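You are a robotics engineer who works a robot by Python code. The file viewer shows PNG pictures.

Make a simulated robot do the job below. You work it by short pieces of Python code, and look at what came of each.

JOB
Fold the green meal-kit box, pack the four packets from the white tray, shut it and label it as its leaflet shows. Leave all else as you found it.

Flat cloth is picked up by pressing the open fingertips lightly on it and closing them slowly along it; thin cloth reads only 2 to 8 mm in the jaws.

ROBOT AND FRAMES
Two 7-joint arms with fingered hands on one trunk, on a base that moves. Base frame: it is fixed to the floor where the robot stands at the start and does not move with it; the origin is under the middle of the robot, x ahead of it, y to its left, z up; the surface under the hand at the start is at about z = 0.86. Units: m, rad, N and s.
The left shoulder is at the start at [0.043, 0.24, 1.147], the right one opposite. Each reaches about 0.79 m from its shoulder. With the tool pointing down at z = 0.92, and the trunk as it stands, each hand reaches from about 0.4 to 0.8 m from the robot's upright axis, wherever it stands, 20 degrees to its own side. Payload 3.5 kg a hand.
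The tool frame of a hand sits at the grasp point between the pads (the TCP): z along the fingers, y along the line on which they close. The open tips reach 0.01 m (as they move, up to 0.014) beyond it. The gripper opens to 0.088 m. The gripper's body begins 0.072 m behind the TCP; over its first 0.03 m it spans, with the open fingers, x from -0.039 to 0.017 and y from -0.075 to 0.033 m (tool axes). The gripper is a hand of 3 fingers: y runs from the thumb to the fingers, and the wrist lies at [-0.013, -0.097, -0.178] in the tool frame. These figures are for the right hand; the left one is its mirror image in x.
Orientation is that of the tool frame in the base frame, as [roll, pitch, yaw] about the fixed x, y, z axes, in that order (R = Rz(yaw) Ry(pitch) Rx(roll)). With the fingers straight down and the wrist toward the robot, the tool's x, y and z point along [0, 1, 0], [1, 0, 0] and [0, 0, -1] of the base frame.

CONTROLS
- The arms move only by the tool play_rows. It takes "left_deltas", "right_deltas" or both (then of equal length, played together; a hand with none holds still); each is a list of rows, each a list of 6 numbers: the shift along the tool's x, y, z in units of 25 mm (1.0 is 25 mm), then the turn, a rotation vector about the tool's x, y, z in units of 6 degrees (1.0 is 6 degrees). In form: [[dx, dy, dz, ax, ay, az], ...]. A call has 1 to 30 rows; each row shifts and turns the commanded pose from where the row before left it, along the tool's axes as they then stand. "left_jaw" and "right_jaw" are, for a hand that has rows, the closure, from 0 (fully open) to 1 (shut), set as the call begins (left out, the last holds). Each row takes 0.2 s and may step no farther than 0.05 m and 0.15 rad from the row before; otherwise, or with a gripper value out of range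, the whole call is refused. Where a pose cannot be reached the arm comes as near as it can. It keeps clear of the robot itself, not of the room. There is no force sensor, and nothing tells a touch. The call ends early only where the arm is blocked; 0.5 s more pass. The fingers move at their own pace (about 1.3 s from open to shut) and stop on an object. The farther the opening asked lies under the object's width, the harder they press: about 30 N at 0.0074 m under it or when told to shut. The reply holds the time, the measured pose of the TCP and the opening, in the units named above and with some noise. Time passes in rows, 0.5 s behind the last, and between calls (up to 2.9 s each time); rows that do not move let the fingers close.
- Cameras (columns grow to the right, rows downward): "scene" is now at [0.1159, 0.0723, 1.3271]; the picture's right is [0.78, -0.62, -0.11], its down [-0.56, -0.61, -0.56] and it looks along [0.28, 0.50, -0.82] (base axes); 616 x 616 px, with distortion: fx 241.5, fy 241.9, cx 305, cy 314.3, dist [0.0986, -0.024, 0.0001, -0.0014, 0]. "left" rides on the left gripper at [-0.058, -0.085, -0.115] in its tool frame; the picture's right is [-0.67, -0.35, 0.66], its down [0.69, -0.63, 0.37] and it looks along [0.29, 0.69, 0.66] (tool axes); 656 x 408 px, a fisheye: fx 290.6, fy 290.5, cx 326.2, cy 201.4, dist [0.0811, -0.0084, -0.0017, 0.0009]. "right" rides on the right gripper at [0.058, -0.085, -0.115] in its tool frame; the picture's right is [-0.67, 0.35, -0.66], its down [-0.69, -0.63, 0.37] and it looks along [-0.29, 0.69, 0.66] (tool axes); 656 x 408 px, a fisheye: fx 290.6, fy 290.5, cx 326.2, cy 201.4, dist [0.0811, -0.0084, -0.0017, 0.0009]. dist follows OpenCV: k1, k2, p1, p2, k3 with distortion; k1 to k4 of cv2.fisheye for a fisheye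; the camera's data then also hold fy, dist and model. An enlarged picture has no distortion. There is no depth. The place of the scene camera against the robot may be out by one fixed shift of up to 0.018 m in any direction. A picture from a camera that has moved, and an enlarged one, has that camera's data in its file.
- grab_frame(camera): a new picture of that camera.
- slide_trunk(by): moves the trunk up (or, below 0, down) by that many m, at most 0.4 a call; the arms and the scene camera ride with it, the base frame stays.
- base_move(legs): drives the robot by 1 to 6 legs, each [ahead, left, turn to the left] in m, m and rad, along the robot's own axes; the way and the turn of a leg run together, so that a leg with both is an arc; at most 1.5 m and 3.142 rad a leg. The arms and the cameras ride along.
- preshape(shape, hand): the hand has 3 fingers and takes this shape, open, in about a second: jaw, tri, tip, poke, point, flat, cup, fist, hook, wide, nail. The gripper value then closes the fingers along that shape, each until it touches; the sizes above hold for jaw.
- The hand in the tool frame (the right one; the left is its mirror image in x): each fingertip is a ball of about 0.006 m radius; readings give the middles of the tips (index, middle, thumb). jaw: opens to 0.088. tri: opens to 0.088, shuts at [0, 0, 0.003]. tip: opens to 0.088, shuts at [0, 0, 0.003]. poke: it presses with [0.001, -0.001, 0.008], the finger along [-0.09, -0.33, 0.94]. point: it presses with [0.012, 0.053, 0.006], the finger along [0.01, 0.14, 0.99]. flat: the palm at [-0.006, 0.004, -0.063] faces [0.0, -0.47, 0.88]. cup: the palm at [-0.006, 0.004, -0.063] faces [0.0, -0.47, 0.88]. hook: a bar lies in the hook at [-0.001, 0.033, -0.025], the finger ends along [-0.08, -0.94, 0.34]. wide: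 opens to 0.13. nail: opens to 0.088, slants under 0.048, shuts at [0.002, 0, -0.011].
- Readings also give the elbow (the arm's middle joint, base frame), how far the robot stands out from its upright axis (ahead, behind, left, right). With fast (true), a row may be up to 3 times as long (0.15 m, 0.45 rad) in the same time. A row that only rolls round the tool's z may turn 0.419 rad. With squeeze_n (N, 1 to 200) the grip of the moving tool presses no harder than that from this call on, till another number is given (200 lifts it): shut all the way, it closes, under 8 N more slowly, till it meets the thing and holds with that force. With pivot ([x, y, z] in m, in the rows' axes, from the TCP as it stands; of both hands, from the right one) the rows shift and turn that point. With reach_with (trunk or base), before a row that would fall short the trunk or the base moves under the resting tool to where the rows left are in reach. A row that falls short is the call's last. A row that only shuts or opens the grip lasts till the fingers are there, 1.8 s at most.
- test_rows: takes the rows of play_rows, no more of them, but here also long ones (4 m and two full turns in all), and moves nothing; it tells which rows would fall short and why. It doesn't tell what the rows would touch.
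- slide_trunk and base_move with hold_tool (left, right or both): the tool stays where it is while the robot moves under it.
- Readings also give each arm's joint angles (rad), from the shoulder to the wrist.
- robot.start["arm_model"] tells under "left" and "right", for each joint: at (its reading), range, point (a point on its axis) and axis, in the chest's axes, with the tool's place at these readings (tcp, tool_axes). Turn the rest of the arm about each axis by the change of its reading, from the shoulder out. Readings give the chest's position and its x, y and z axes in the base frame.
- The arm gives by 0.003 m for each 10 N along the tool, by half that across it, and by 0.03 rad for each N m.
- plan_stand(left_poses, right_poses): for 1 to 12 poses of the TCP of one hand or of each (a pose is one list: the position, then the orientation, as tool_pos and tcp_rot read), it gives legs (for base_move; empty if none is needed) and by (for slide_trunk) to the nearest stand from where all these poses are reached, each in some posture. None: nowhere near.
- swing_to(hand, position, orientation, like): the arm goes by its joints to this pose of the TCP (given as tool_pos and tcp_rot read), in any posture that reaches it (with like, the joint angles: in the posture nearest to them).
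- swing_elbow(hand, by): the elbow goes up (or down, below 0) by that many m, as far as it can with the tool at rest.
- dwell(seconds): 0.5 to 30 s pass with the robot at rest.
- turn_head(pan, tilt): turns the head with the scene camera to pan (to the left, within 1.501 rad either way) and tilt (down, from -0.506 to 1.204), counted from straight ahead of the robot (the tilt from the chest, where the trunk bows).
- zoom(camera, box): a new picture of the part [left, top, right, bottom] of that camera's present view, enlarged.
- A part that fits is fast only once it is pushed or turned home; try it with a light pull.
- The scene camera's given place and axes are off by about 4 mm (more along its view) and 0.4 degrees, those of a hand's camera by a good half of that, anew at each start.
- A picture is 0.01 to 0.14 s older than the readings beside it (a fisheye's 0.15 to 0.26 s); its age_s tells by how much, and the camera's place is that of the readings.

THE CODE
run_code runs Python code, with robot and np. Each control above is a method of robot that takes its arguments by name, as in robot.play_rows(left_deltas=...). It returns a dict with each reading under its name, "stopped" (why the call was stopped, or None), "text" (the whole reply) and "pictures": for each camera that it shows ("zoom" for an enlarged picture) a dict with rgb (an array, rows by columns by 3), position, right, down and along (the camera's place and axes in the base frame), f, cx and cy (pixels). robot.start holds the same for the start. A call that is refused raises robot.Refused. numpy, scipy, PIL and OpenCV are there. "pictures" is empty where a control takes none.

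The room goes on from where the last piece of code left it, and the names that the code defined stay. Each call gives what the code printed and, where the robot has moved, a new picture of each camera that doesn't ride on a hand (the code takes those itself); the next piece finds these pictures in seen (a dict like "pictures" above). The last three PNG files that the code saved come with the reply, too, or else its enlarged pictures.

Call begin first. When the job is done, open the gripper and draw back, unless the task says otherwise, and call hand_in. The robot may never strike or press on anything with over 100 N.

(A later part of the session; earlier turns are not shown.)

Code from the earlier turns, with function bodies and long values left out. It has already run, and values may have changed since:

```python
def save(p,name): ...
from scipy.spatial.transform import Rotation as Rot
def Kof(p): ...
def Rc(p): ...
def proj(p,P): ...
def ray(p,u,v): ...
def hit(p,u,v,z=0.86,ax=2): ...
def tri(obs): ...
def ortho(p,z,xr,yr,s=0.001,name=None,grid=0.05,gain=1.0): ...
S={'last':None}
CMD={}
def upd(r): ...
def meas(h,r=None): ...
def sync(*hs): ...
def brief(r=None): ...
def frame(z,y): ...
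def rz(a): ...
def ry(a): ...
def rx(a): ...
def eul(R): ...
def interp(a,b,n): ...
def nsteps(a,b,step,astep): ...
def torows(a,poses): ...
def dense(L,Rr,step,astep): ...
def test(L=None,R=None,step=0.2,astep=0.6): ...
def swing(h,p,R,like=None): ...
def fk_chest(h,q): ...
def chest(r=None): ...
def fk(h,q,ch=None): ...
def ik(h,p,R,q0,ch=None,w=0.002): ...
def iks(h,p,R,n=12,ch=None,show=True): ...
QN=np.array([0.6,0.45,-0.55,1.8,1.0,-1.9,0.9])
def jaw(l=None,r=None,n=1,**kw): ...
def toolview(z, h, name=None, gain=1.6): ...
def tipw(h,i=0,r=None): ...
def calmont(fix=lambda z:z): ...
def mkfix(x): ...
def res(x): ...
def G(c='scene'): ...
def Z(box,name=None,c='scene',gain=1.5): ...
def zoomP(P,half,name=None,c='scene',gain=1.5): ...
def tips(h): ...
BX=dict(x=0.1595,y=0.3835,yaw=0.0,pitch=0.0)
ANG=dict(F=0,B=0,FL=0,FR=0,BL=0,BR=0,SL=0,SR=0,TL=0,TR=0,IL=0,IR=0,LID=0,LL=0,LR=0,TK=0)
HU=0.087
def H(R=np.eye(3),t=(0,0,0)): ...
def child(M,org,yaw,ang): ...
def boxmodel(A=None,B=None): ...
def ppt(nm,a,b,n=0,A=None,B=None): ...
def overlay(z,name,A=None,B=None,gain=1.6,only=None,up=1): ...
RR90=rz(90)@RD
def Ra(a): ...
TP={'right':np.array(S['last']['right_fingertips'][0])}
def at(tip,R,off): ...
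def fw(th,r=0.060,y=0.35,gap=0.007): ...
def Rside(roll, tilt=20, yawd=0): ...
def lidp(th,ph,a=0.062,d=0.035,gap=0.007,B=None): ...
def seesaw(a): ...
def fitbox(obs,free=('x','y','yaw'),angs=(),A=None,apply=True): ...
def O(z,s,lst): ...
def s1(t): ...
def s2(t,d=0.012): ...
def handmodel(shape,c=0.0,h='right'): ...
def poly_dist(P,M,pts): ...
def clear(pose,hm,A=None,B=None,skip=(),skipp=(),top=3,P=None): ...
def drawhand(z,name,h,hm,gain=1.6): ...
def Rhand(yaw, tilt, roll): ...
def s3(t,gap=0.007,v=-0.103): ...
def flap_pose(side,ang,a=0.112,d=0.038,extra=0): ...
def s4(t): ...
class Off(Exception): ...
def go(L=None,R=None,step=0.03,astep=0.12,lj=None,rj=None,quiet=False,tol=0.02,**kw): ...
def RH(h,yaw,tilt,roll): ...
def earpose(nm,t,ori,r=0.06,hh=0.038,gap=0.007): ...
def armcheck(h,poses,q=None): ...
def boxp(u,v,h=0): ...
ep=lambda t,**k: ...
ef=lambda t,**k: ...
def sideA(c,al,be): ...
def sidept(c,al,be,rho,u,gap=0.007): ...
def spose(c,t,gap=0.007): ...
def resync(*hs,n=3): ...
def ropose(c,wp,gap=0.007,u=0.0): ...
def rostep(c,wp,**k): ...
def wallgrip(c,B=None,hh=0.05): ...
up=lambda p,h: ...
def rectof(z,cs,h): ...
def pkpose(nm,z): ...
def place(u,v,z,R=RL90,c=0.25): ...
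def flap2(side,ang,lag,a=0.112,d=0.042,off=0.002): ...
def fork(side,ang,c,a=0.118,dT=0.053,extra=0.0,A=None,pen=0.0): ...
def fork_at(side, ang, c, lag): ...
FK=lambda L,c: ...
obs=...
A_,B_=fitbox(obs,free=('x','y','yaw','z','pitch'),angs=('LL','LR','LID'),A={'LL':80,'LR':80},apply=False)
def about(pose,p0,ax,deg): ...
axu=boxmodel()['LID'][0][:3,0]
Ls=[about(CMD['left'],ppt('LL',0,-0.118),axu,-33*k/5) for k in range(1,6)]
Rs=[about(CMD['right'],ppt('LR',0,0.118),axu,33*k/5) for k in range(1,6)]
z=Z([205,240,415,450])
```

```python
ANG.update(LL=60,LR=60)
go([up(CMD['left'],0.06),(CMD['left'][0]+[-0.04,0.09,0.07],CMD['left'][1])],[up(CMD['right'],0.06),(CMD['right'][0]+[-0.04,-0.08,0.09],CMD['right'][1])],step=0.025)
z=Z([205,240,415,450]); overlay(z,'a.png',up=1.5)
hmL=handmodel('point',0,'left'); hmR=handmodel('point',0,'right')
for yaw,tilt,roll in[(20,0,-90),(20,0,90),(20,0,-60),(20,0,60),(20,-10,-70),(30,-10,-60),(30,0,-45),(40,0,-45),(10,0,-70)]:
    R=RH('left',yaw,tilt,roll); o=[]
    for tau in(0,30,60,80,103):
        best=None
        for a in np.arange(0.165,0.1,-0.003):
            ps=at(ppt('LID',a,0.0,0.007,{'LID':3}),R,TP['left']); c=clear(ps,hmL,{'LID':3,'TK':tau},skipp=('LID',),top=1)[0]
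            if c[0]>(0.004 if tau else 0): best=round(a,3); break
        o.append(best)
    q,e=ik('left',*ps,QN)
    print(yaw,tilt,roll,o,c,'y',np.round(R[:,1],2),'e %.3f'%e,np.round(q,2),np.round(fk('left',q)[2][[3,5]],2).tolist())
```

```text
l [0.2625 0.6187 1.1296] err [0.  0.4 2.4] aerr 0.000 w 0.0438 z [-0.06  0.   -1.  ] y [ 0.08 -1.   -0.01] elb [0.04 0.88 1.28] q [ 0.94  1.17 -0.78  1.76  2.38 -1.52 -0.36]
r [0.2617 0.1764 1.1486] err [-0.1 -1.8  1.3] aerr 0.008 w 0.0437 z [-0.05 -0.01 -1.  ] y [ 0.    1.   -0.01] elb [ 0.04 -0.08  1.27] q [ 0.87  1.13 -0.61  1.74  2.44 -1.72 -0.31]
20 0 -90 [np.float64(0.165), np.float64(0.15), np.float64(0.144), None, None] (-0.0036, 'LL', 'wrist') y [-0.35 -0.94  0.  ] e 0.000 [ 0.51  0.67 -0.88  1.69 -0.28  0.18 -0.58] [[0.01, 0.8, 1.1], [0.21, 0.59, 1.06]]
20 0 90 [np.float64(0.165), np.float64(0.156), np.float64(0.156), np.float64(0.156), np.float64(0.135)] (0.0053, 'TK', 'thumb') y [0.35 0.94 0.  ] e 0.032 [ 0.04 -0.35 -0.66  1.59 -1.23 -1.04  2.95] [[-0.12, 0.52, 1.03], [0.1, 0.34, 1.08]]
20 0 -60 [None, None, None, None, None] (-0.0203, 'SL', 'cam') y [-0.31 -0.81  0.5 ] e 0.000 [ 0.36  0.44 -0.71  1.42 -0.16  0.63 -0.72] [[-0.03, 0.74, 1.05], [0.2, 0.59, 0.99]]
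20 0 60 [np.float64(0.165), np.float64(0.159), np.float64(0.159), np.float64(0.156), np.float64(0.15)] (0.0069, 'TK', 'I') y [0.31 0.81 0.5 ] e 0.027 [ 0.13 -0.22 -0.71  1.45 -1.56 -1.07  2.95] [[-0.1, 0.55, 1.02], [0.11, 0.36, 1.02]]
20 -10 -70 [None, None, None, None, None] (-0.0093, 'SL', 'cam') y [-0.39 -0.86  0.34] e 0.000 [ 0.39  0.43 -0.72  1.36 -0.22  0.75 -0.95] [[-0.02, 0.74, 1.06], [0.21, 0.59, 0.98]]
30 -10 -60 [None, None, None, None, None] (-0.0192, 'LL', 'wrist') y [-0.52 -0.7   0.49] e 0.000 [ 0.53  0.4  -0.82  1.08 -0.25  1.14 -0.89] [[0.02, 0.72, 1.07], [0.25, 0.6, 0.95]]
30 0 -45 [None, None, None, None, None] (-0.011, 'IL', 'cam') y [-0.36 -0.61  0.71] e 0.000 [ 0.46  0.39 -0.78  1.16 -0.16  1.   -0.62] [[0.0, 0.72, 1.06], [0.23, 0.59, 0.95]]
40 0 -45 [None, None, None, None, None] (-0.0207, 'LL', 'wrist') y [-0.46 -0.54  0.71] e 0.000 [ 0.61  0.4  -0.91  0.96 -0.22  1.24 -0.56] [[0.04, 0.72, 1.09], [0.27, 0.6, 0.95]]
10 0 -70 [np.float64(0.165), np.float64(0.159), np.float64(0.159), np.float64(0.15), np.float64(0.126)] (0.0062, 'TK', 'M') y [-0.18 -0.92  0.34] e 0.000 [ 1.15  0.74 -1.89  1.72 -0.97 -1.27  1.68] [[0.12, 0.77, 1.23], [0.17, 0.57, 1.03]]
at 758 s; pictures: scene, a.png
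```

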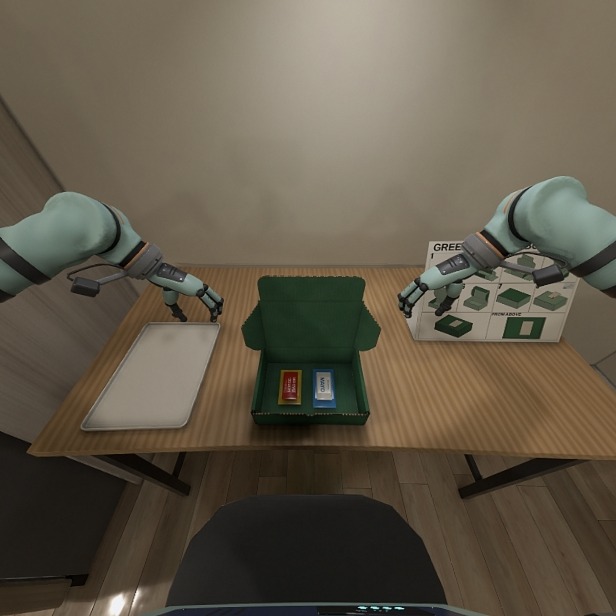

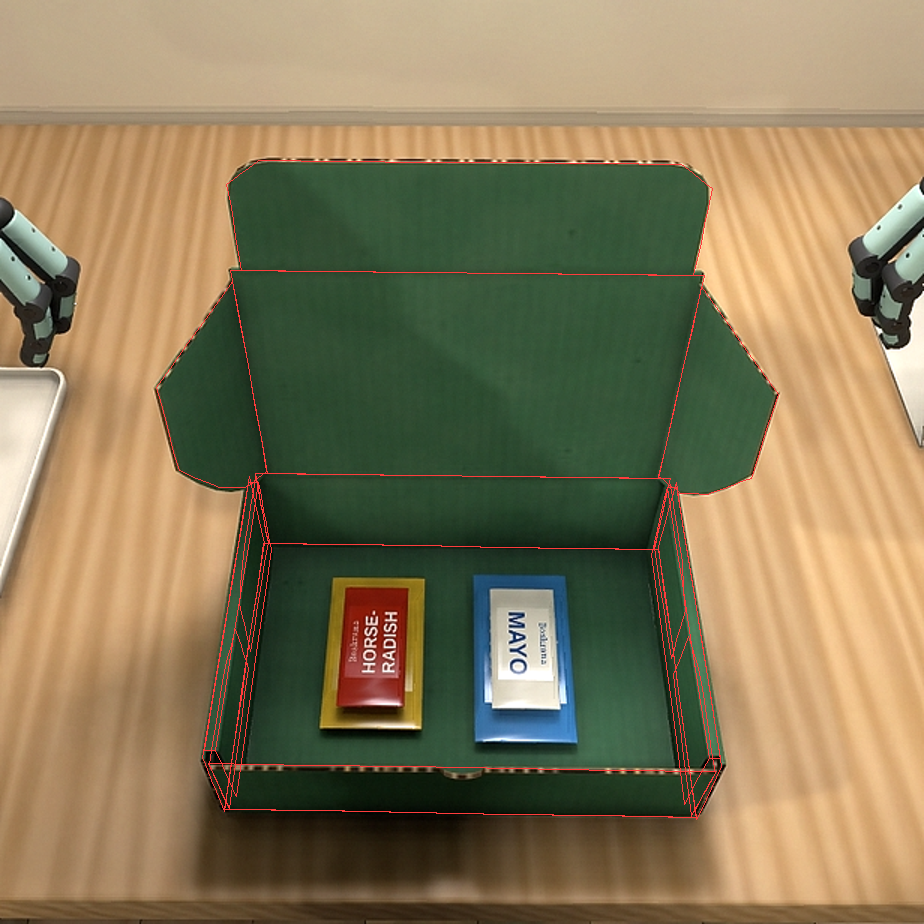

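```python
upd(robot.preshape(shape='point',hand='left')); upd(robot.preshape(shape='point',hand='right')); resync('left','right',n=2)
print(S['last']['left_fingertips'],S['last']['right_fingertips'])
RS=RH('left',5,0,-72); RP=rz(-20)@RR90
LA=4.0
def sup(a,n=0.007): return at(ppt('LID',a,0.004,n,{'LID':LA}),RS,TP['left'])
def psh(tau,r,n=-0.007,lid=LA): return at(ppt('TK',r,-0.004,n,{'LID':lid,'TK':tau}),RP,TP['right'])
TSEQ=[(0,0.161,0.056),(10,0.159,0.055),(20,0.157,0.054),(30,0.154,0.053),(45,0.151,0.052),(60,0.147,0.052),(75,0.140,0.052),(90,0.130,0.052),(102,0.122,0.052)]
for tau,a,r_ in TSEQ:
    A={'LID':LA,'TK':tau}
    print(tau,clear(sup(a),hmL,A,skip=('Itip',),top=2),clear(psh(tau,r_),hmR,A,skip=('Itip',),top=2))
PL=[(sup(0.161,0.10)[0]+[0,0.06,0.03],RS),sup(0.161,0.04),sup(0.161)]
PR=[(psh(0,0.10,-0.02,0.8)[0]+[-0.03,-0.1,0],RP),psh(0,0.10,-0.02,0.8),psh(0,0.056,-0.016,0.8)]
for h,P_,hm in(('left',PL,hmL),('right',PR,hmR)):
    pa=[CMD[h]]+P_
    print(h,[min(clear(q,hm,top=1)[0] for q in interp(pa[i],pa[i+1],12)) for i in range(3)])
    armcheck(h,[q for i in range(3) for q in interp(pa[i],pa[i+1],3)])
test(PL,PR)
```

```text
[[-0.0118, 0.0528, -0.0001], [0.0081, -0.0061, -0.0472], [-0.0149, 0.0261, -0.0227]] [[0.0111, 0.0527, -0.0005], [-0.0084, -0.0072, -0.0483], [0.0156, 0.0255, -0.0228]]
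0 [(0.013, 'LID', 'I'), (0.0153, 'TK', 'I')] [(-0.0022, 'TK', 'I'), (0.0625, 'LID', 'I')]
10 [(0.013, 'LID', 'I'), (0.0162, 'TK', 'I')] [(0.0002, 'TK', 'I'), (0.0618, 'LID', 'I')]
20 [(0.013, 'LID', 'I'), (0.0172, 'TK', 'I')] [(0.0027, 'TK', 'I'), (0.0607, 'LID', 'I')]
30 [(0.013, 'LID', 'I'), (0.019, 'TK', 'I')] [(0.005, 'TK', 'I'), (0.0593, 'LID', 'I')]
45 [(0.013, 'LID', 'I'), (0.0182, 'TK', 'M')] [(0.0082, 'TK', 'I'), (0.0571, 'LID', 'I')]
60 [(0.013, 'LID', 'I'), (0.0167, 'TK', 'M')] [(0.0107, 'TK', 'I'), (0.0551, 'LID', 'I')]
75 [(0.013, 'LID', 'I'), (0.0175, 'TK', 'M')] [(0.0125, 'TK', 'I'), (0.0517, 'LID', 'M')]
90 [(0.013, 'LID', 'I'), (0.0154, 'TK', 'M')] [(0.0133, 'TK', 'I'), (0.045, 'LID', 'M')]
102 [(0.0083, 'SL', 'cam'), (0.0083, 'TL', 'cam')] [(0.0133, 'TK', 'I'), (0.0392, 'LID', 'M')]
left [(0.0498, 'LL', 'Itip'), (0.0415, 'LID', 'Itip'), (0.0086, 'LID', 'Itip')]
[0.252 0.582 1.126] e 0.0000 q [ 0.53  1.15 -0.46  2.18  1.71 -1.08 -0.43] elb [-0.02  0.9   1.22] wr [0.173 0.693 1.277]
[0.241 0.545 1.124] e 0.0000 q [ 0.12  0.81 -0.31  2.39  0.99 -0.82 -0.69] elb [-0.1   0.85  1.1 ] wr [0.095 0.662 1.202]
[0.231 0.509 1.121] e 0.0001 q [-0.07  0.6  -0.49  2.26  0.46 -0.09 -1.23] elb [-0.16  0.8   1.05] wr [0.063 0.622 1.103]
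[0.251 0.488 1.111] e 0.0000 q [-0.01  0.53 -0.53  2.18  0.44 -0.09 -1.25] elb [-0.14  0.78  1.04] wr [0.083 0.602 1.093]
[0.271 0.468 1.101] e 0.0000 q [ 0.06  0.46 -0.56  2.08  0.42 -0.09 -1.27] elb [-0.12  0.76  1.03] wr [0.103 0.582 1.083]
[0.291 0.448 1.091] e 0.0000 q [ 0.12  0.4  -0.58  1.98  0.4  -0.07 -1.28] elb [-0.1   0.74  1.03] wr [0.123 0.561 1.074]
[0.302 0.448 1.092] e 0.0000 q [ 0.15  0.4  -0.58  1.94  0.41 -0.06 -1.28] elb [-0.09  0.74  1.03] wr [0.134 0.561 1.074]
[0.313 0.448 1.092] e 0.0000 q [ 0.19  0.4  -0.58  1.91  0.42 -0.05 -1.27] elb [-0.08  0.74  1.03] wr [0.145 0.561 1.074]
[0.324 0.447 1.092] e 0.0000 q [ 0.22  0.4  -0.59  1.87  0.43 -0.04 -1.27] elb [-0.07  0.74  1.04] wr [0.156 0.561 1.074]
right [(0.0239, 'TK', 'Itip'), (0.0225, 'TK', 'Itip'), (0.0021, 'TK', 'Ttip')]
[0.282 0.195 1.167] e 0.0000 q [ 0.96  1.09 -0.64  1.71  2.36 -1.67 -0.19] elb [ 0.06 -0.06  1.27] wr [0.289 0.098 1.345]
[0.302 0.214 1.186] e 0.0000 q [ 1.03  1.05 -0.66  1.69  2.27 -1.62 -0.07] elb [ 0.08 -0.05  1.28] wr [0.295 0.117 1.364]
[0.323 0.233 1.205] e 0.0000 q [ 1.11  1.01 -0.69  1.66  2.18 -1.58  0.06] elb [ 0.09 -0.04  1.29] wr [0.301 0.138 1.383]
[0.333 0.266 1.205] e 0.0000 q [ 1.17  0.93 -0.73  1.61  2.13 -1.57  0.11] elb [ 0.11 -0.01  1.29] wr [0.311 0.171 1.383]
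[0.343 0.3   1.205] e 0.0000 q [ 1.22  0.84 -0.77  1.55  2.08 -1.56  0.14] elb [0.13 0.01 1.29] wr [0.321 0.204 1.383]
[0.353 0.333 1.205] e 0.0000 q [ 1.27  0.74 -0.8   1.48  2.03 -1.55  0.15] elb [0.14 0.04 1.29] wr [0.331 0.238 1.383]
[0.351 0.333 1.19 ] e 0.0000 q [ 1.24  0.74 -0.8   1.5   2.   -1.52  0.14] elb [0.14 0.04 1.28] wr [0.329 0.238 1.368]
[0.349 0.333 1.176] e 0.0000 q [ 1.21  0.74 -0.81  1.51  1.98 -1.5   0.13] elb [0.14 0.04 1.27] wr [0.327 0.238 1.354]
[0.347 0.333 1.161] e 0.0000 q [ 1.18  0.73 -0.81  1.53  1.94 -1.48  0.12] elb [0.14 0.04 1.26] wr [0.325 0.238 1.339]
every row is in reach
left fingertips at the last pose, as now bent (base frame): [[0.319, 0.393, 1.096], [0.278, 0.46, 1.097], [0.299, 0.42, 1.085]]
right fingertips at the last pose, as now bent (base frame): [[0.356, 0.388, 1.162], [0.353, 0.326, 1.21], [0.343, 0.364, 1.185]]
at 762 s; pictures: scene
```

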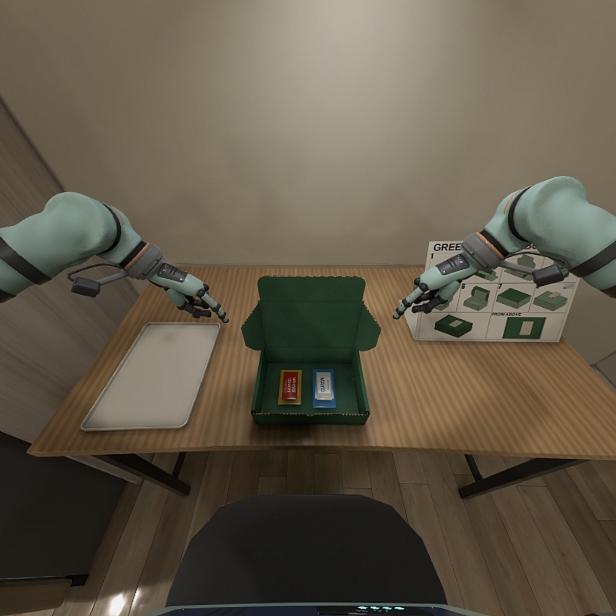

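```python
RS=RH('left',3,6,-75); RP=ry(10)@rz(-3)@RR90
print(np.round(RP[:,2],2))
for tau,a,r_ in TSEQ:
    A={'LID':LA,'TK':tau}
    print(tau,clear(sup(a),hmL,A,skip=('Itip',),skipp=('LID',),top=2),clear(psh(tau,r_),hmR,A,skip=('Itip',),top=1))
PL=[(sup(0.161,0.09)[0]+[0,0.08,0.03],RS),sup(0.161,0.04),sup(0.161)]
PR=[(psh(0,0.10,-0.02,0.8)[0]+[-0.03,-0.1,0],RP),psh(0,0.10,-0.02,0.8),psh(0,0.056,-0.016,0.8)]
for h,P_,hm in(('left',PL,hmL),('right',PR,hmR)):
    pa=[CMD[h]]+P_
    print(h,[min(clear(q,hm,top=1)[0] for q in interp(pa[i],pa[i+1],12)) for i in range(3)])
r=test(PL,PR)
if 'every row' in r['text']:
    go(PL[:2],PR[:2],step=0.025,astep=0.1)
    go(PL[2:],PR[2:],step=0.012)
    z=Z([205,225,415,435]); overlay(z,'a.png',only=('LID','LL','LR','TK','F'),up=1.5)
    print(tips('left'),tips('right'))
```

```text
[-0.17  0.   -0.98]
0 [(0.0148, 'TK', 'I'), (0.047, 'LL', 'wrist')] [(0.0023, 'TK', 'I')]
10 [(0.0156, 'TK', 'I'), (0.0464, 'LL', 'wrist')] [(0.0047, 'TK', 'I')]
20 [(0.0166, 'TK', 'I'), (0.0457, 'LL', 'wrist')] [(0.0069, 'TK', 'I')]
30 [(0.0174, 'TK', 'M'), (0.0449, 'LL', 'wrist')] [(0.0088, 'TK', 'I')]
45 [(0.0148, 'TK', 'M'), (0.0441, 'LL', 'wrist')] [(0.0112, 'TK', 'I')]
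60 [(0.0126, 'TK', 'M'), (0.0433, 'LL', 'wrist')] [(0.0127, 'TK', 'I')]
75 [(0.0129, 'TK', 'M'), (0.0423, 'LL', 'wrist')] [(0.0133, 'TK', 'I')]
90 [(0.0066, 'TK', 'M'), (0.0358, 'SL', 'cam')] [(0.0129, 'TK', 'I')]
102 [(0.002, 'TK', 'M'), (0.0279, 'SL', 'cam')] [(0.012, 'TK', 'I')]
left [(0.0492, 'LL', 'Itip'), (0.0417, 'LID', 'Itip'), (0.0087, 'LID', 'Itip')]
right [(0.0239, 'TK', 'Itip'), (0.0225, 'TK', 'Itip'), (0.0085, 'TK', 'Itip')]
every row is in reach
left fingertips at the last pose, as now bent (base frame): [[0.319, 0.393, 1.096], [0.276, 0.458, 1.105], [0.297, 0.42, 1.089]]
right fingertips at the last pose, as now bent (base frame): [[0.356, 0.388, 1.162], [0.38, 0.328, 1.206], [0.354, 0.361, 1.186]]
l [0.2867 0.449  1.0928] err [-1.9  0.7 -1.4] aerr 0.004 w 0.0001 z [ 0.99 -0.06 -0.11] y [-0.03 -0.97  0.26] elb [-0.09  0.75  1.03] q [ 0.13  0.4  -0.6   2.07  0.16 -0.32 -0.89]
r [0.3703 0.3356 1.2039] err [1.8 2.2 0.4] aerr 0.007 w 0.0001 z [-0.18 -0.   -0.98] y [ 0.06  1.   -0.01] elb [0.16 0.1  1.31] q [ 1.4   0.58 -0.84  1.    2.44 -1.85 -0.18]
l [0.3231 0.4471 1.0925] err [ 1.5 -0.8 -2.2] aerr 0.004 w 0.0001 z [ 0.99 -0.06 -0.11] y [-0.03 -0.97  0.26] elb [-0.06  0.74  1.04] q [ 0.23  0.4  -0.59  1.96  0.18 -0.28 -0.88]
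r [0.3639 0.3364 1.1594] err [ 1.3  3.  -0.3] aerr 0.007 w 0.0001 z [-0.18 -0.   -0.98] y [ 0.06  1.   -0.01] elb [0.15 0.09 1.28] q [ 1.3   0.59 -0.84  1.07  2.36 -1.77 -0.21]
[[0.3198, 0.3932, 1.0949], [0.2774, 0.458, 1.1037], [0.2979, 0.4196, 1.0874]] [[0.3546, 0.3899, 1.1609], [0.3803, 0.3287, 1.2055], [0.3541, 0.3628, 1.1843]]
at 768 s; pictures: scene, a.png
```

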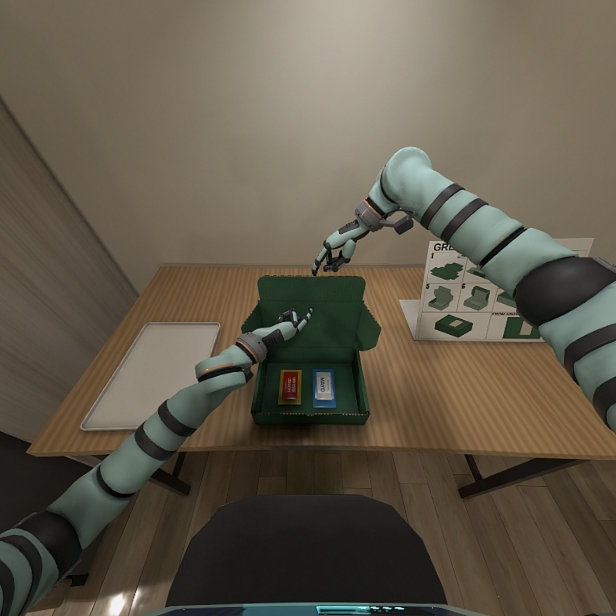

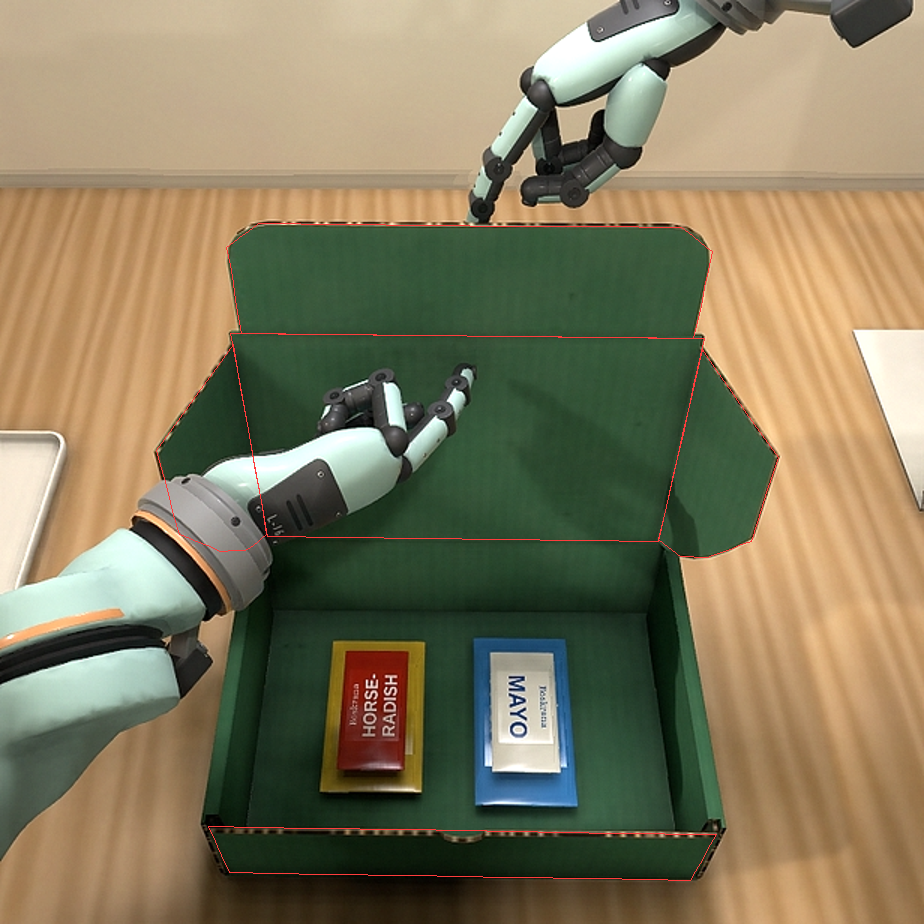

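```python
go([sup(a) for t,a,r_ in TSEQ[:4]],[psh(t,r_) for t,a,r_ in TSEQ[:4]],step=0.006)
z=Z([205,225,415,435]); overlay(z,'a.png',A={'LID':LA,'TK':30},only=('LID','LL','LR','TK','F'),up=1.5)
print(tips('left')[0],tips('right')[0])
```

```text
l [0.3203 0.4488 1.0883] err [-1.4  0.9  0.6] aerr 0.011 w 0.0809 z [ 0.99 -0.07 -0.1 ] y [-0.04 -0.96  0.27] elb [-0.06  0.74  1.04] q [ 0.23  0.41 -0.6   1.95  0.18 -0.25 -0.88]
r [0.3169 0.3352 1.1563] err [3.1 1.1 2.6] aerr 0.016 w 0.0805 z [-0.17  0.01 -0.98] y [ 0.07  1.   -0.  ] elb [0.14 0.05 1.27] q [ 1.2   0.7  -0.83  1.39  2.32 -1.68 -0.09]
[0.3149, 0.3933, 1.0923] [0.311, 0.3898, 1.1594]
at 771 s; pictures: scene, a.png
```

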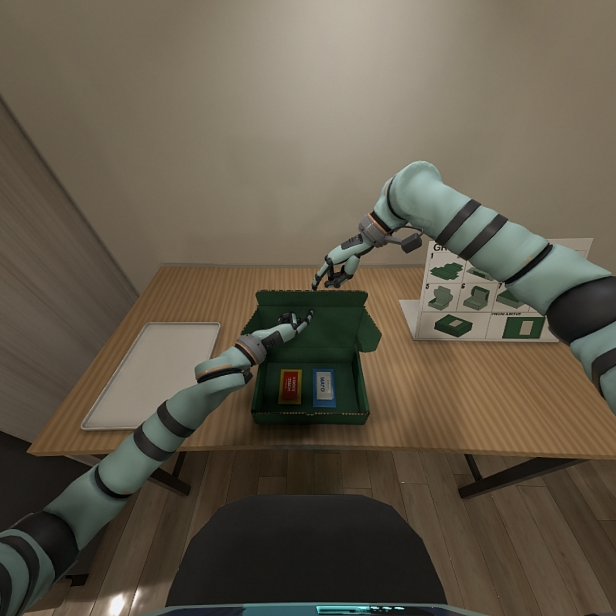

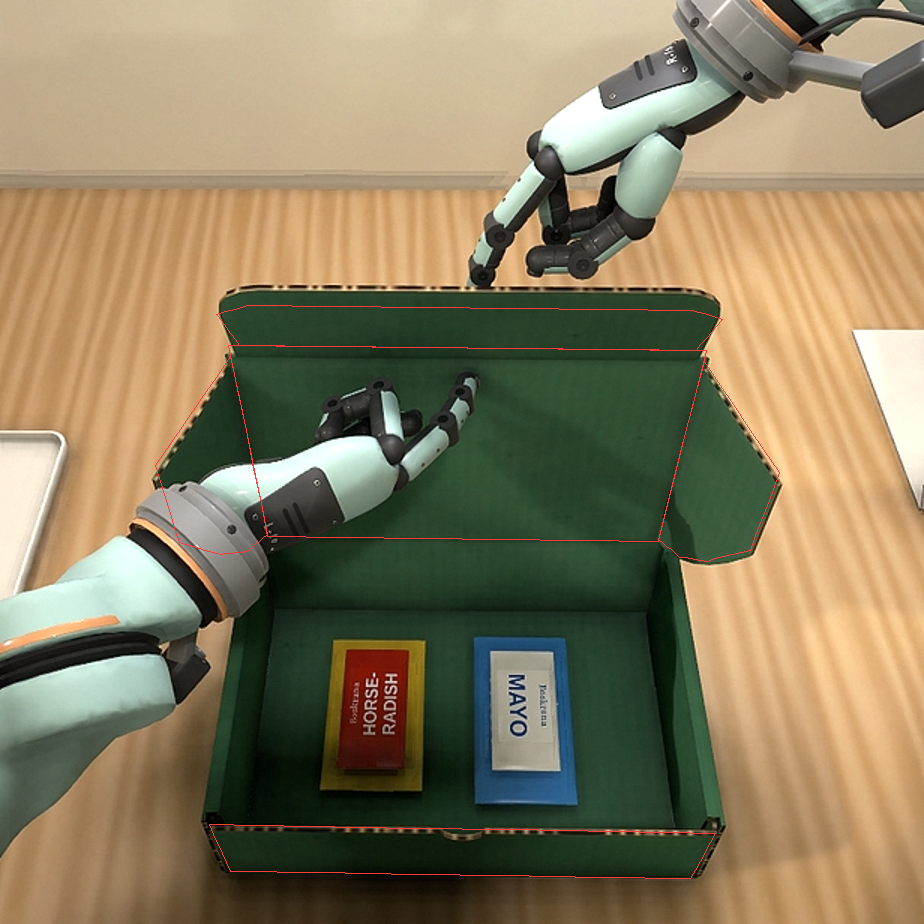

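```python
go([sup(a) for t,a,r_ in TSEQ[4:7]],[psh(t,r_-0.002) for t,a,r_ in TSEQ[4:7]],step=0.007)
z=Z([205,225,415,435]); overlay(z,'a.png',A={'LID':LA,'TK':75},only=('LID','LL','LR','TK','F'),up=1.5)
print(tips('left')[0],tips('right')[0])
```

```text
l [0.3216 0.4484 1.0736] err [-0.3  0.6 -0.1] aerr 0.009 w 0.0809 z [ 0.99 -0.07 -0.1 ] y [-0.04 -0.96  0.26] elb [-0.07  0.74  1.04] q [ 0.22  0.41 -0.61  1.91  0.15 -0.2  -0.9 ]
r [0.2896 0.337  1.1274] err [1.5 2.6 3.7] aerr 0.015 w 0.0002 z [-0.18  0.01 -0.98] y [0.06 1.   0.  ] elb [0.13 0.03 1.25] q [ 1.11  0.73 -0.83  1.52  2.24 -1.6  -0.08]
[0.3177, 0.3951, 1.0759] [0.2806, 0.3897, 1.1299]
at 773 s; pictures: scene, a.png
```

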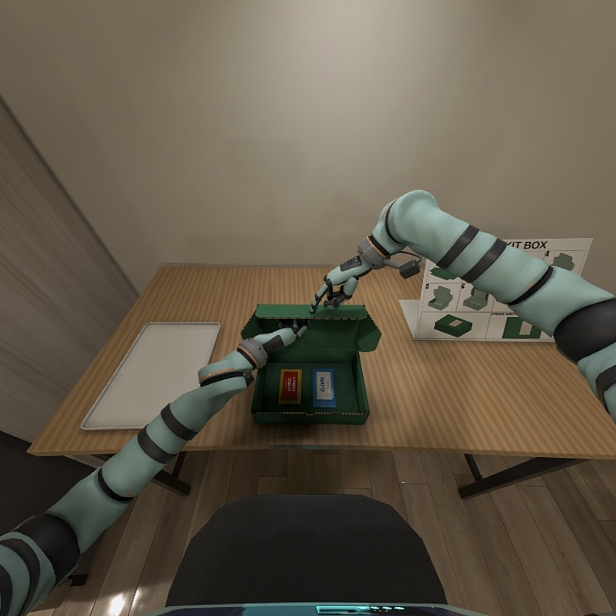

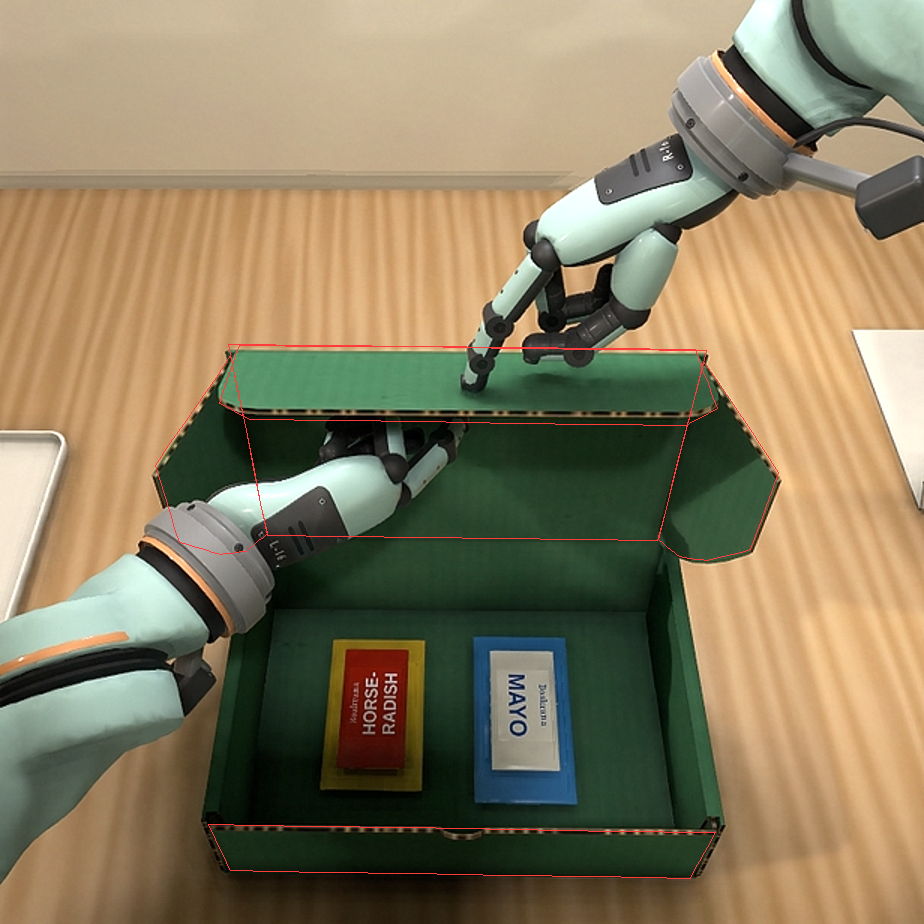

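```python
go([sup(0.128),sup(0.116)],[psh(90,0.051),psh(105,0.051)],step=0.007)
z=Z([205,225,415,435]); overlay(z,'a.png',A={'LID':LA,'TK':102},only=('LID','LL','LR','TK','F'),up=1.5)
print(tips('left')[0],tips('right')[0])
```

```text
l [0.3218 0.447  1.049 ] err [-0.4 -0.8 -0.7] aerr 0.008 w 0.0809 z [ 0.99 -0.07 -0.1 ] y [-0.04 -0.96  0.26] elb [-0.07  0.74  1.03] q [ 0.2   0.39 -0.62  1.83  0.11 -0.11 -0.93]
r [0.2856 0.3367 1.1022] err [1.7 2.2 4.7] aerr 0.014 w 0.0806 z [-0.18  0.01 -0.98] y [0.06 1.   0.  ] elb [0.13 0.03 1.23] q [ 1.06  0.71 -0.84  1.53  2.19 -1.57 -0.11]
[0.3181, 0.3938, 1.0525] [0.2769, 0.3892, 1.1046]
at 774 s; pictures: scene, a.png
```

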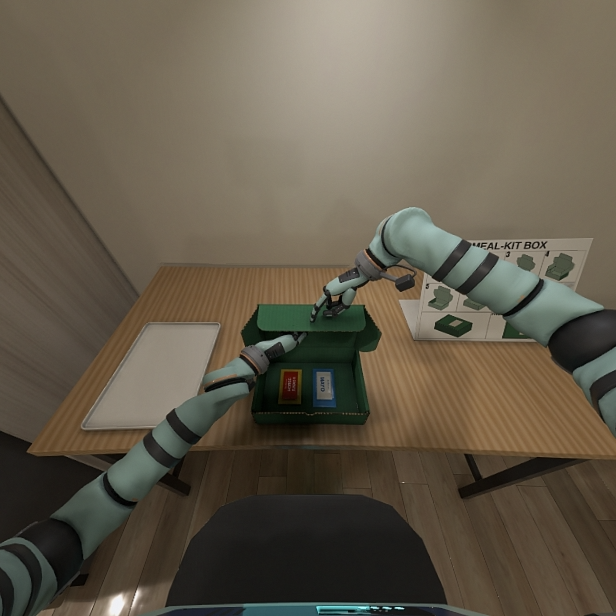

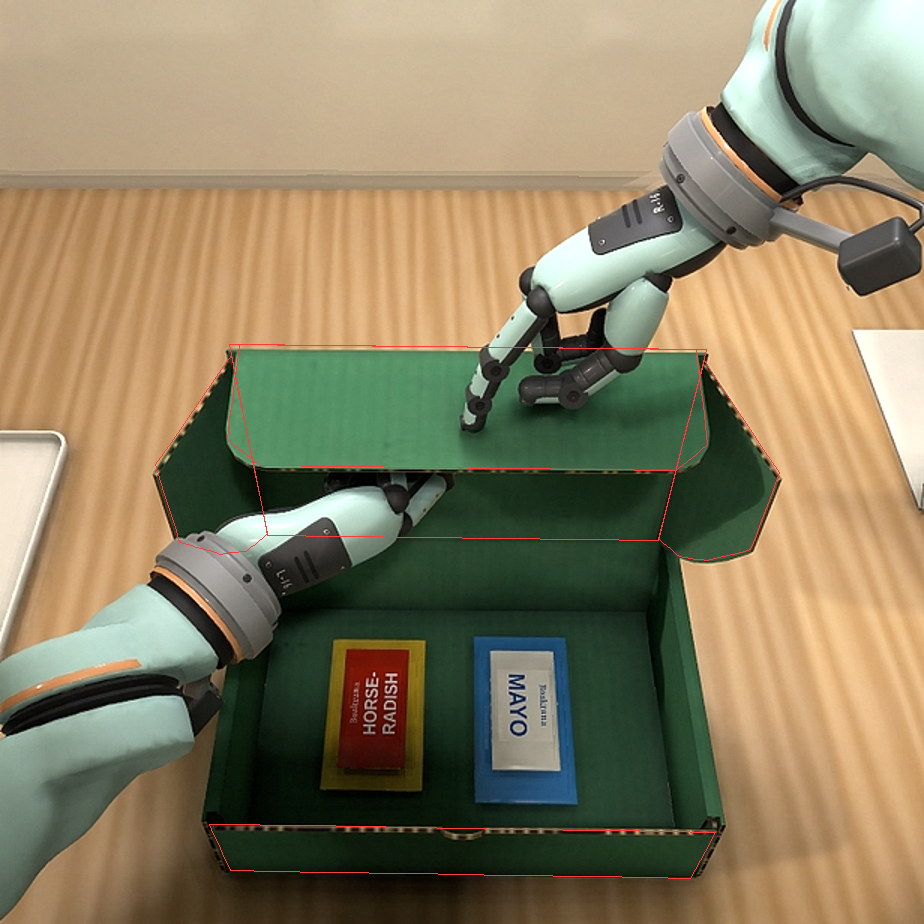

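```python
go(R=[psh(90,0.051),psh(70,0.051),psh(50,0.053),up(psh(50,0.053),0.04)],step=0.012,quiet=True)
pL=sup(0.13,0.05); pL2=(pL[0]+[-0.05,0.10,0.05],RS)
print([clear(q,hmL,{'TK':62},top=1) for q in interp(CMD['left'],pL,3)+interp(pL,pL2,4)])
go([pL,pL2],[(CMD['right'][0]+[0,-0.06,0.01],RP),(CMD['right'][0]+[-0.02,-0.17,0.0],RP)],step=0.02)
z=Z([205,225,415,435]); overlay(z,'a.png',A={'TK':62},only=('LID','LL','LR','TK','F'),up=1.5)
```

```text
[[(0.0207, 'LID', 'Itip')], [(0.0308, 'SL', 'cam')], [(0.0353, 'SL', 'cam')], [(0.0507, 'TK', 'M')], [(0.0497, 'TK', 'Itip')], [(0.047, 'TK', 'Itip')], [(0.05, 'TK', 'Itip')]]
l [0.2298 0.5491 1.1141] err [0.8 0.7 1. ] aerr 0.002 w 0.0 z [ 0.99 -0.07 -0.11] y [-0.04 -0.97  0.26] elb [-0.16  0.84  1.08] q [-0.1   0.76 -0.44  2.33  0.22 -0.18 -0.8 ]
r [0.2799 0.1637 1.1836] err [ 1.7 -0.6  0.1] aerr 0.009 w 0.0806 z [-0.18  0.   -0.98] y [ 0.06  1.   -0.01] elb [ 0.07 -0.06  1.29] q [ 1.04  1.13 -0.71  1.54  2.63 -1.86 -0.22]
at 779 s; pictures: scene, a.png
```

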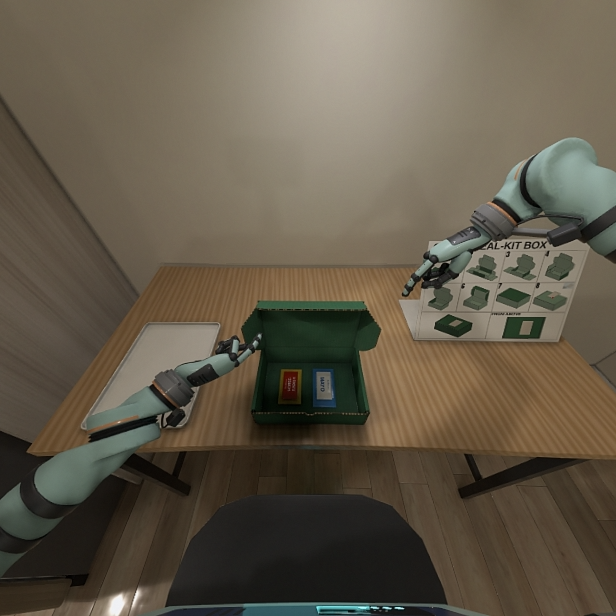

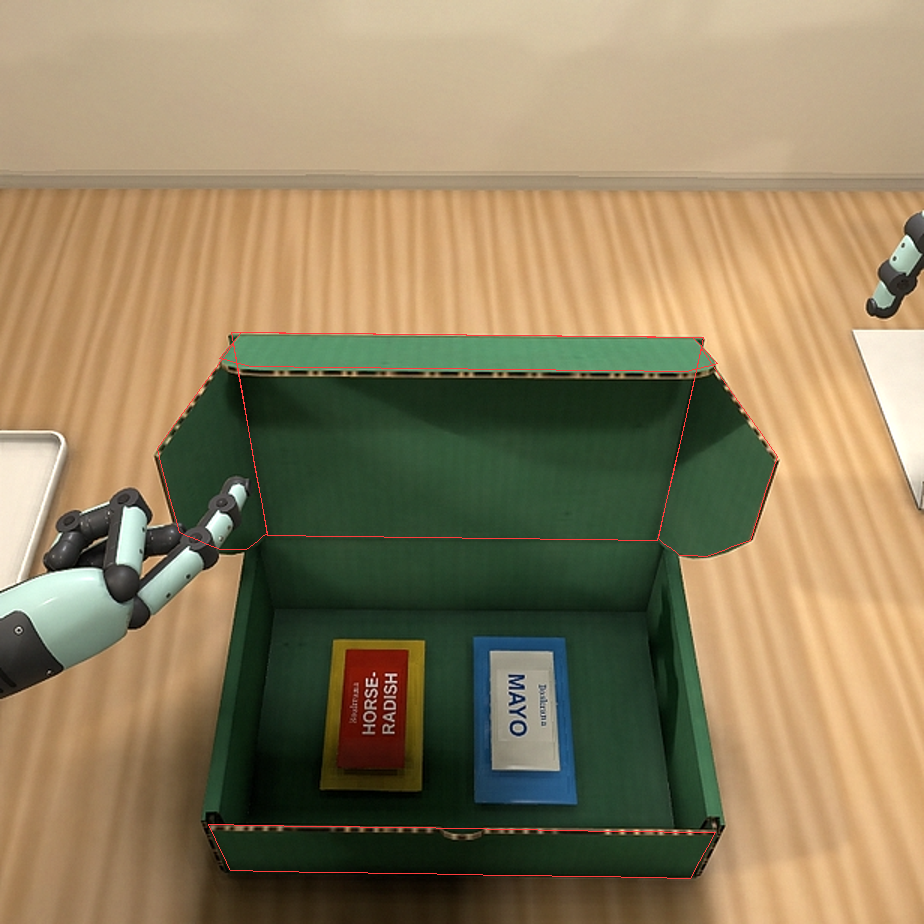

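```python
A_,B_=fitbox(O(z,1.5,[('F',0.074,-0.130,210,826),('F',0.074,0.130,716,832),('F',0,-0.130,229,871),('F',0,0.130,693,878),('base',HU,0.126,274,610),('base',HU,-0.126,648,613),('TK',0.069,0.1,243,372),('TK',0.069,-0.1,694,377),('LID',0.169,0.1225,231,334),('LID',0.169,-0.1225,704,339),('LL',0.065,-0.14,157,456),('LR',0.065,0.14,778,460)]),angs=('LL','LR','LID','TK'),A={'TK':62})
CW=0.49
def lidang(delta): return 180-delta-ANG['B']
def wrap(side,delta,ang,phi,aT=0.118,d2=0.038,gap=0.0,c=CW,yy=(0.0317,0.046)):
    nm='LR' if side=='R' else 'LL'; s=-1 if side=='R' else 1; h='right' if side=='R' else 'left'
    A={'LID':lidang(delta),nm:ang}; P=boxmodel(A); M=P['LID'][0]; La,Lb,Ln=M[:3,0],M[:3,1],M[:3,2]
    y=-s*Lb*yy[0]-Ln*yy[1]; y/=np.linalg.norm(y); zo=-s*Lb*yy[1]+Ln*yy[0]; zo/=np.linalg.norm(zo)
    R=frame(-La*np.cos(np.radians(phi))+zo*np.sin(np.radians(phi)),y)
    C,rad,nms=handmodel('jaw',c,h); k=nms.index('Ttip'); W=C@R.T
    T=(P[nm][0]@np.array([d2,-s*aT,-0.007,1]))[:3]; p=T-W[k]
    # put fingers on the outer face of the lid (for the flap at 97)
    T97=ppt(nm,d2,-s*aT,-0.007,{**A,nm:97}); F=np.isin(nms,['Itip','Mtip'])
    g=-(((T97-W[k]+W[F]-M[:3,3])@Ln)+rad[F]).max()-0.001
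    return (p+Ln*(g-gap),R)
WSEQ=[(92,50,15),(92,60,15),(92,75,15),(92,88,15),(92,97,15),(80,97,20),(65,97,27),(50,97,35),(38,97,42),(28,97,45)]
for s,h in(('R','right'),('L','left')):
    hm=handmodel('jaw',CW,h)
    for d,a,ph in WSEQ:
        A={'LID':lidang(d),'LL':max(a,60),'LR':max(a,60)}
        ps=wrap(s,d,a,ph)
        if s=='R': print(d,a,np.round(ps[0],3),clear(ps,hm,A,skip=('Ttip','Itip','Mtip'),top=2),clear(ps,hm,A,top=2))
    armcheck(h,[wrap(s,d,a,ph) for d,a,ph in WSEQ[::3]],QN)
```

```text
{'x': 0.2357, 'y': 0.3924, 'yaw': -0.5534} {'LL': 60.2, 'LR': 59.4, 'LID': 1.2, 'TK': 61.5} res mm [-0.3  0.3  0.3  0.5  1.1  0.9 -1.1  0.3 -0.  -1.6 -0.1 -0.8  3.   0.1
 -2.7 -0.4 -0.6  1.6  0.2  1.1  0.4 -0.8 -0.1 -0.2]
92 50 [0.332 0.255 1.056] [(0.0087, 'LR', 'thumb'), (0.0208, 'LID', 'I')] [(0.0077, 'LR', 'Ttip'), (0.014, 'LID', 'Itip')]
92 60 [0.327 0.26  1.057] [(0.0022, 'LR', 'thumb'), (0.016, 'LID', 'I')] [(0.0012, 'LR', 'Ttip'), (0.0092, 'LID', 'Itip')]
92 75 [0.322 0.268 1.057] [(0.0024, 'LR', 'thumb'), (0.0105, 'LID', 'I')] [(0.0006, 'LR', 'Ttip'), (0.0037, 'LID', 'Itip')]
92 88 [0.319 0.277 1.057] [(0.0024, 'LR', 'thumb'), (0.0077, 'LID', 'I')] [(0.0001, 'LR', 'Ttip'), (0.0008, 'LID', 'Itip')]
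92 97 [0.318 0.283 1.057] [(0.0023, 'LR', 'thumb'), (0.0053, 'TK', 'tbase')] [(-0.0003, 'LR', 'Ttip'), (-0.0, 'LID', 'Itip')]
80 97 [0.293 0.283 1.053] [(0.003, 'LR', 'thumb'), (0.0075, 'LID', 'I')] [(-0.0003, 'LR', 'Ttip'), (0.0, 'LID', 'Itip')]
65 97 [0.265 0.283 1.04 ] [(0.0038, 'LR', 'thumb'), (0.0084, 'LID', 'I')] [(-0.0003, 'LR', 'Ttip'), (-0.0, 'LID', 'Itip')]
50 97 [0.24  0.283 1.021] [(0.0048, 'LR', 'thumb'), (0.0094, 'LID', 'I')] [(-0.0003, 'LR', 'Ttip'), (0.0, 'LID', 'Itip')]
38 97 [0.224 0.283 1.001] [(0.0056, 'LR', 'thumb'), (0.0101, 'LID', 'I')] [(-0.0003, 'LR', 'Ttip'), (0.0, 'LID', 'Itip')]
28 97 [0.215 0.283 0.982] [(0.0059, 'LR', 'thumb'), (0.0104, 'LID', 'I')] [(-0.0002, 'LR', 'Ttip'), (-0.0, 'LID', 'Itip')]
[0.332 0.255 1.056] e 0.0000 q [ 0.61  0.49 -0.23  1.66  1.51 -1.77  0.6 ] elb [0.05 0.05 1.11] wr [0.29  0.152 1.226]
[0.319 0.277 1.057] e 0.0000 q [ 0.59  0.46 -0.26  1.72  1.48 -1.78  0.67] elb [0.05 0.05 1.1 ] wr [0.277 0.174 1.227]
[0.265 0.283 1.04 ] e 0.0000 q [ 0.19  0.36 -0.15  2.06  1.24 -1.4   0.25] elb [-0.07  0.06  1.04] wr [0.174 0.153 1.167]
[0.215 0.283 0.982] e 0.0001 q [-0.16  0.03  0.08  1.92  1.73 -1.27 -0.96] elb [-0.18  0.15  1.01] wr [0.109 0.118 1.034]
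[0.334 0.528 1.056] e 0.0000 q [ 0.65  0.44 -0.26  1.62  1.49 -1.76  0.58] elb [0.06 0.74 1.11] wr [0.294 0.631 1.227]
[0.321 0.507 1.057] e 0.0000 q [ 0.63  0.42 -0.29  1.68  1.46 -1.77  0.65] elb [0.05 0.73 1.1 ] wr [0.281 0.61  1.227]
[0.267 0.501 1.04 ] e 0.0000 q [ 0.23  0.34 -0.2   2.03  1.22 -1.39  0.25] elb [-0.06  0.73  1.04] wr [0.178 0.633 1.167]
[0.217 0.502 0.982] e 0.0001 q [-0.13  0.03  0.03  1.9   1.71 -1.25 -0.97] elb [-0.17  0.65  1.01] wr [0.114 0.669 1.034]
at 779 s; pictures: none, as the robot has not moved
```

```python
WSEQ=[(92,50,22),(92,60,22),(92,75,22),(92,88,22),(92,97,22),(80,97,25),(65,97,30),(50,97,36),(38,97,42),(28,97,45)]
go([(CMD['left'][0]+[0,0.06,0.02],CMD['left'][1])],quiet=True)
upd(robot.preshape(shape='jaw',hand='left')); upd(robot.preshape(shape='jaw',hand='right'))
jaw(l=CW,r=CW,n=2); resync('left','right',n=2)
W0={s:wrap(s,92,50,22,gap=0.003) for s in 'LR'}
PL=[(W0['L'][0]+[-0.02,0.09,0.05],W0['L'][1]),(W0['L'][0]+[0.003,0.04,0.0],W0['L'][1]),W0['L']]
PR=[(W0['R'][0]+[-0.02,-0.07,0.05],W0['R'][1]),(W0['R'][0]+[0.003,-0.04,0.0],W0['R'][1]),W0['R']]
for h,P_ in(('left',PL),('right',PR)):
    pa=[CMD[h]]+P_; hm=handmodel('jaw',CW,h)
    print(h,[min(clear(q,hm,top=1)[0] for q in interp(pa[i],pa[i+1],12)) for i in range(3)])
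r=test(PL+[wrap('L',*w) for w in WSEQ[1:]],PR+[wrap('R',*w) for w in WSEQ[1:]])
if 'every row' in r['text']:
    go(PL[:2],PR[:2],step=0.025,astep=0.1)
    go(PL[2:],PR[2:],step=0.015)
    z=Z([205,225,415,435]); overlay(z,'a.png',only=('LID','LL','LR','TK','F'),up=1.5)
    print(tips('left'),tips('right'))
```

```text
left [(0.0545, 'LL', 'Itip'), (0.0363, 'LID', 'Itip'), (0.0093, 'LL', 'Ttip')]
right [(0.0521, 'LR', 'Itip'), (0.0367, 'LID', 'Itip'), (0.0089, 'LR', 'Ttip')]
every row is in reach
left fingertips at the last pose, as now bent (base frame): [[0.225, 0.483, 1.0], [0.237, 0.49, 1.001], [0.208, 0.519, 0.96]]
right fingertips at the last pose, as now bent (base frame): [[0.224, 0.304, 0.999], [0.236, 0.296, 1.0], [0.206, 0.269, 0.958]]
l [0.3398 0.5688 1.054 ] err [-0.6  0.7 -2.2] aerr 0.010 w 0.0446 z [-0.25 -0.31 -0.92] y [ 0.81 -0.58 -0.03] elb [0.06 0.83 1.19] q [ 0.77  0.84 -0.64  1.54  1.84 -1.29  0.41]
r [0.3391 0.2174 1.0555] err [ 1.4  2.6 -0.7] aerr 0.008 w 0.0439 z [-0.25  0.31 -0.92] y [ 0.82  0.57 -0.03] elb [ 0.06 -0.05  1.22] q [ 0.82  0.99 -0.79  1.57  1.92 -1.13  0.36]
l [0.3381 0.5291 1.0542] err [ 0.7  1.  -2. ] aerr 0.008 w 0.0446 z [-0.25 -0.31 -0.92] y [ 0.81 -0.58 -0.03] elb [0.07 0.81 1.18] q [ 0.81  0.78 -0.67  1.57  1.75 -1.29  0.52]
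r [0.3352 0.2554 1.0555] err [ 0.5  0.6 -0.7] aerr 0.007 w 0.0439 z [-0.25  0.31 -0.92] y [ 0.82  0.57 -0.03] elb [ 0.07 -0.03  1.22] q [ 0.87  0.94 -0.83  1.61  1.83 -1.11  0.48]
[[0.3569, 0.5083, 1.0527], [0.3652, 0.519, 1.047], [0.3148, 0.5454, 1.0532]] [[0.3547, 0.2759, 1.054], [0.362, 0.2648, 1.0482], [0.3107, 0.2399, 1.054]]
at 791 s; pictures: scene, a.png
```

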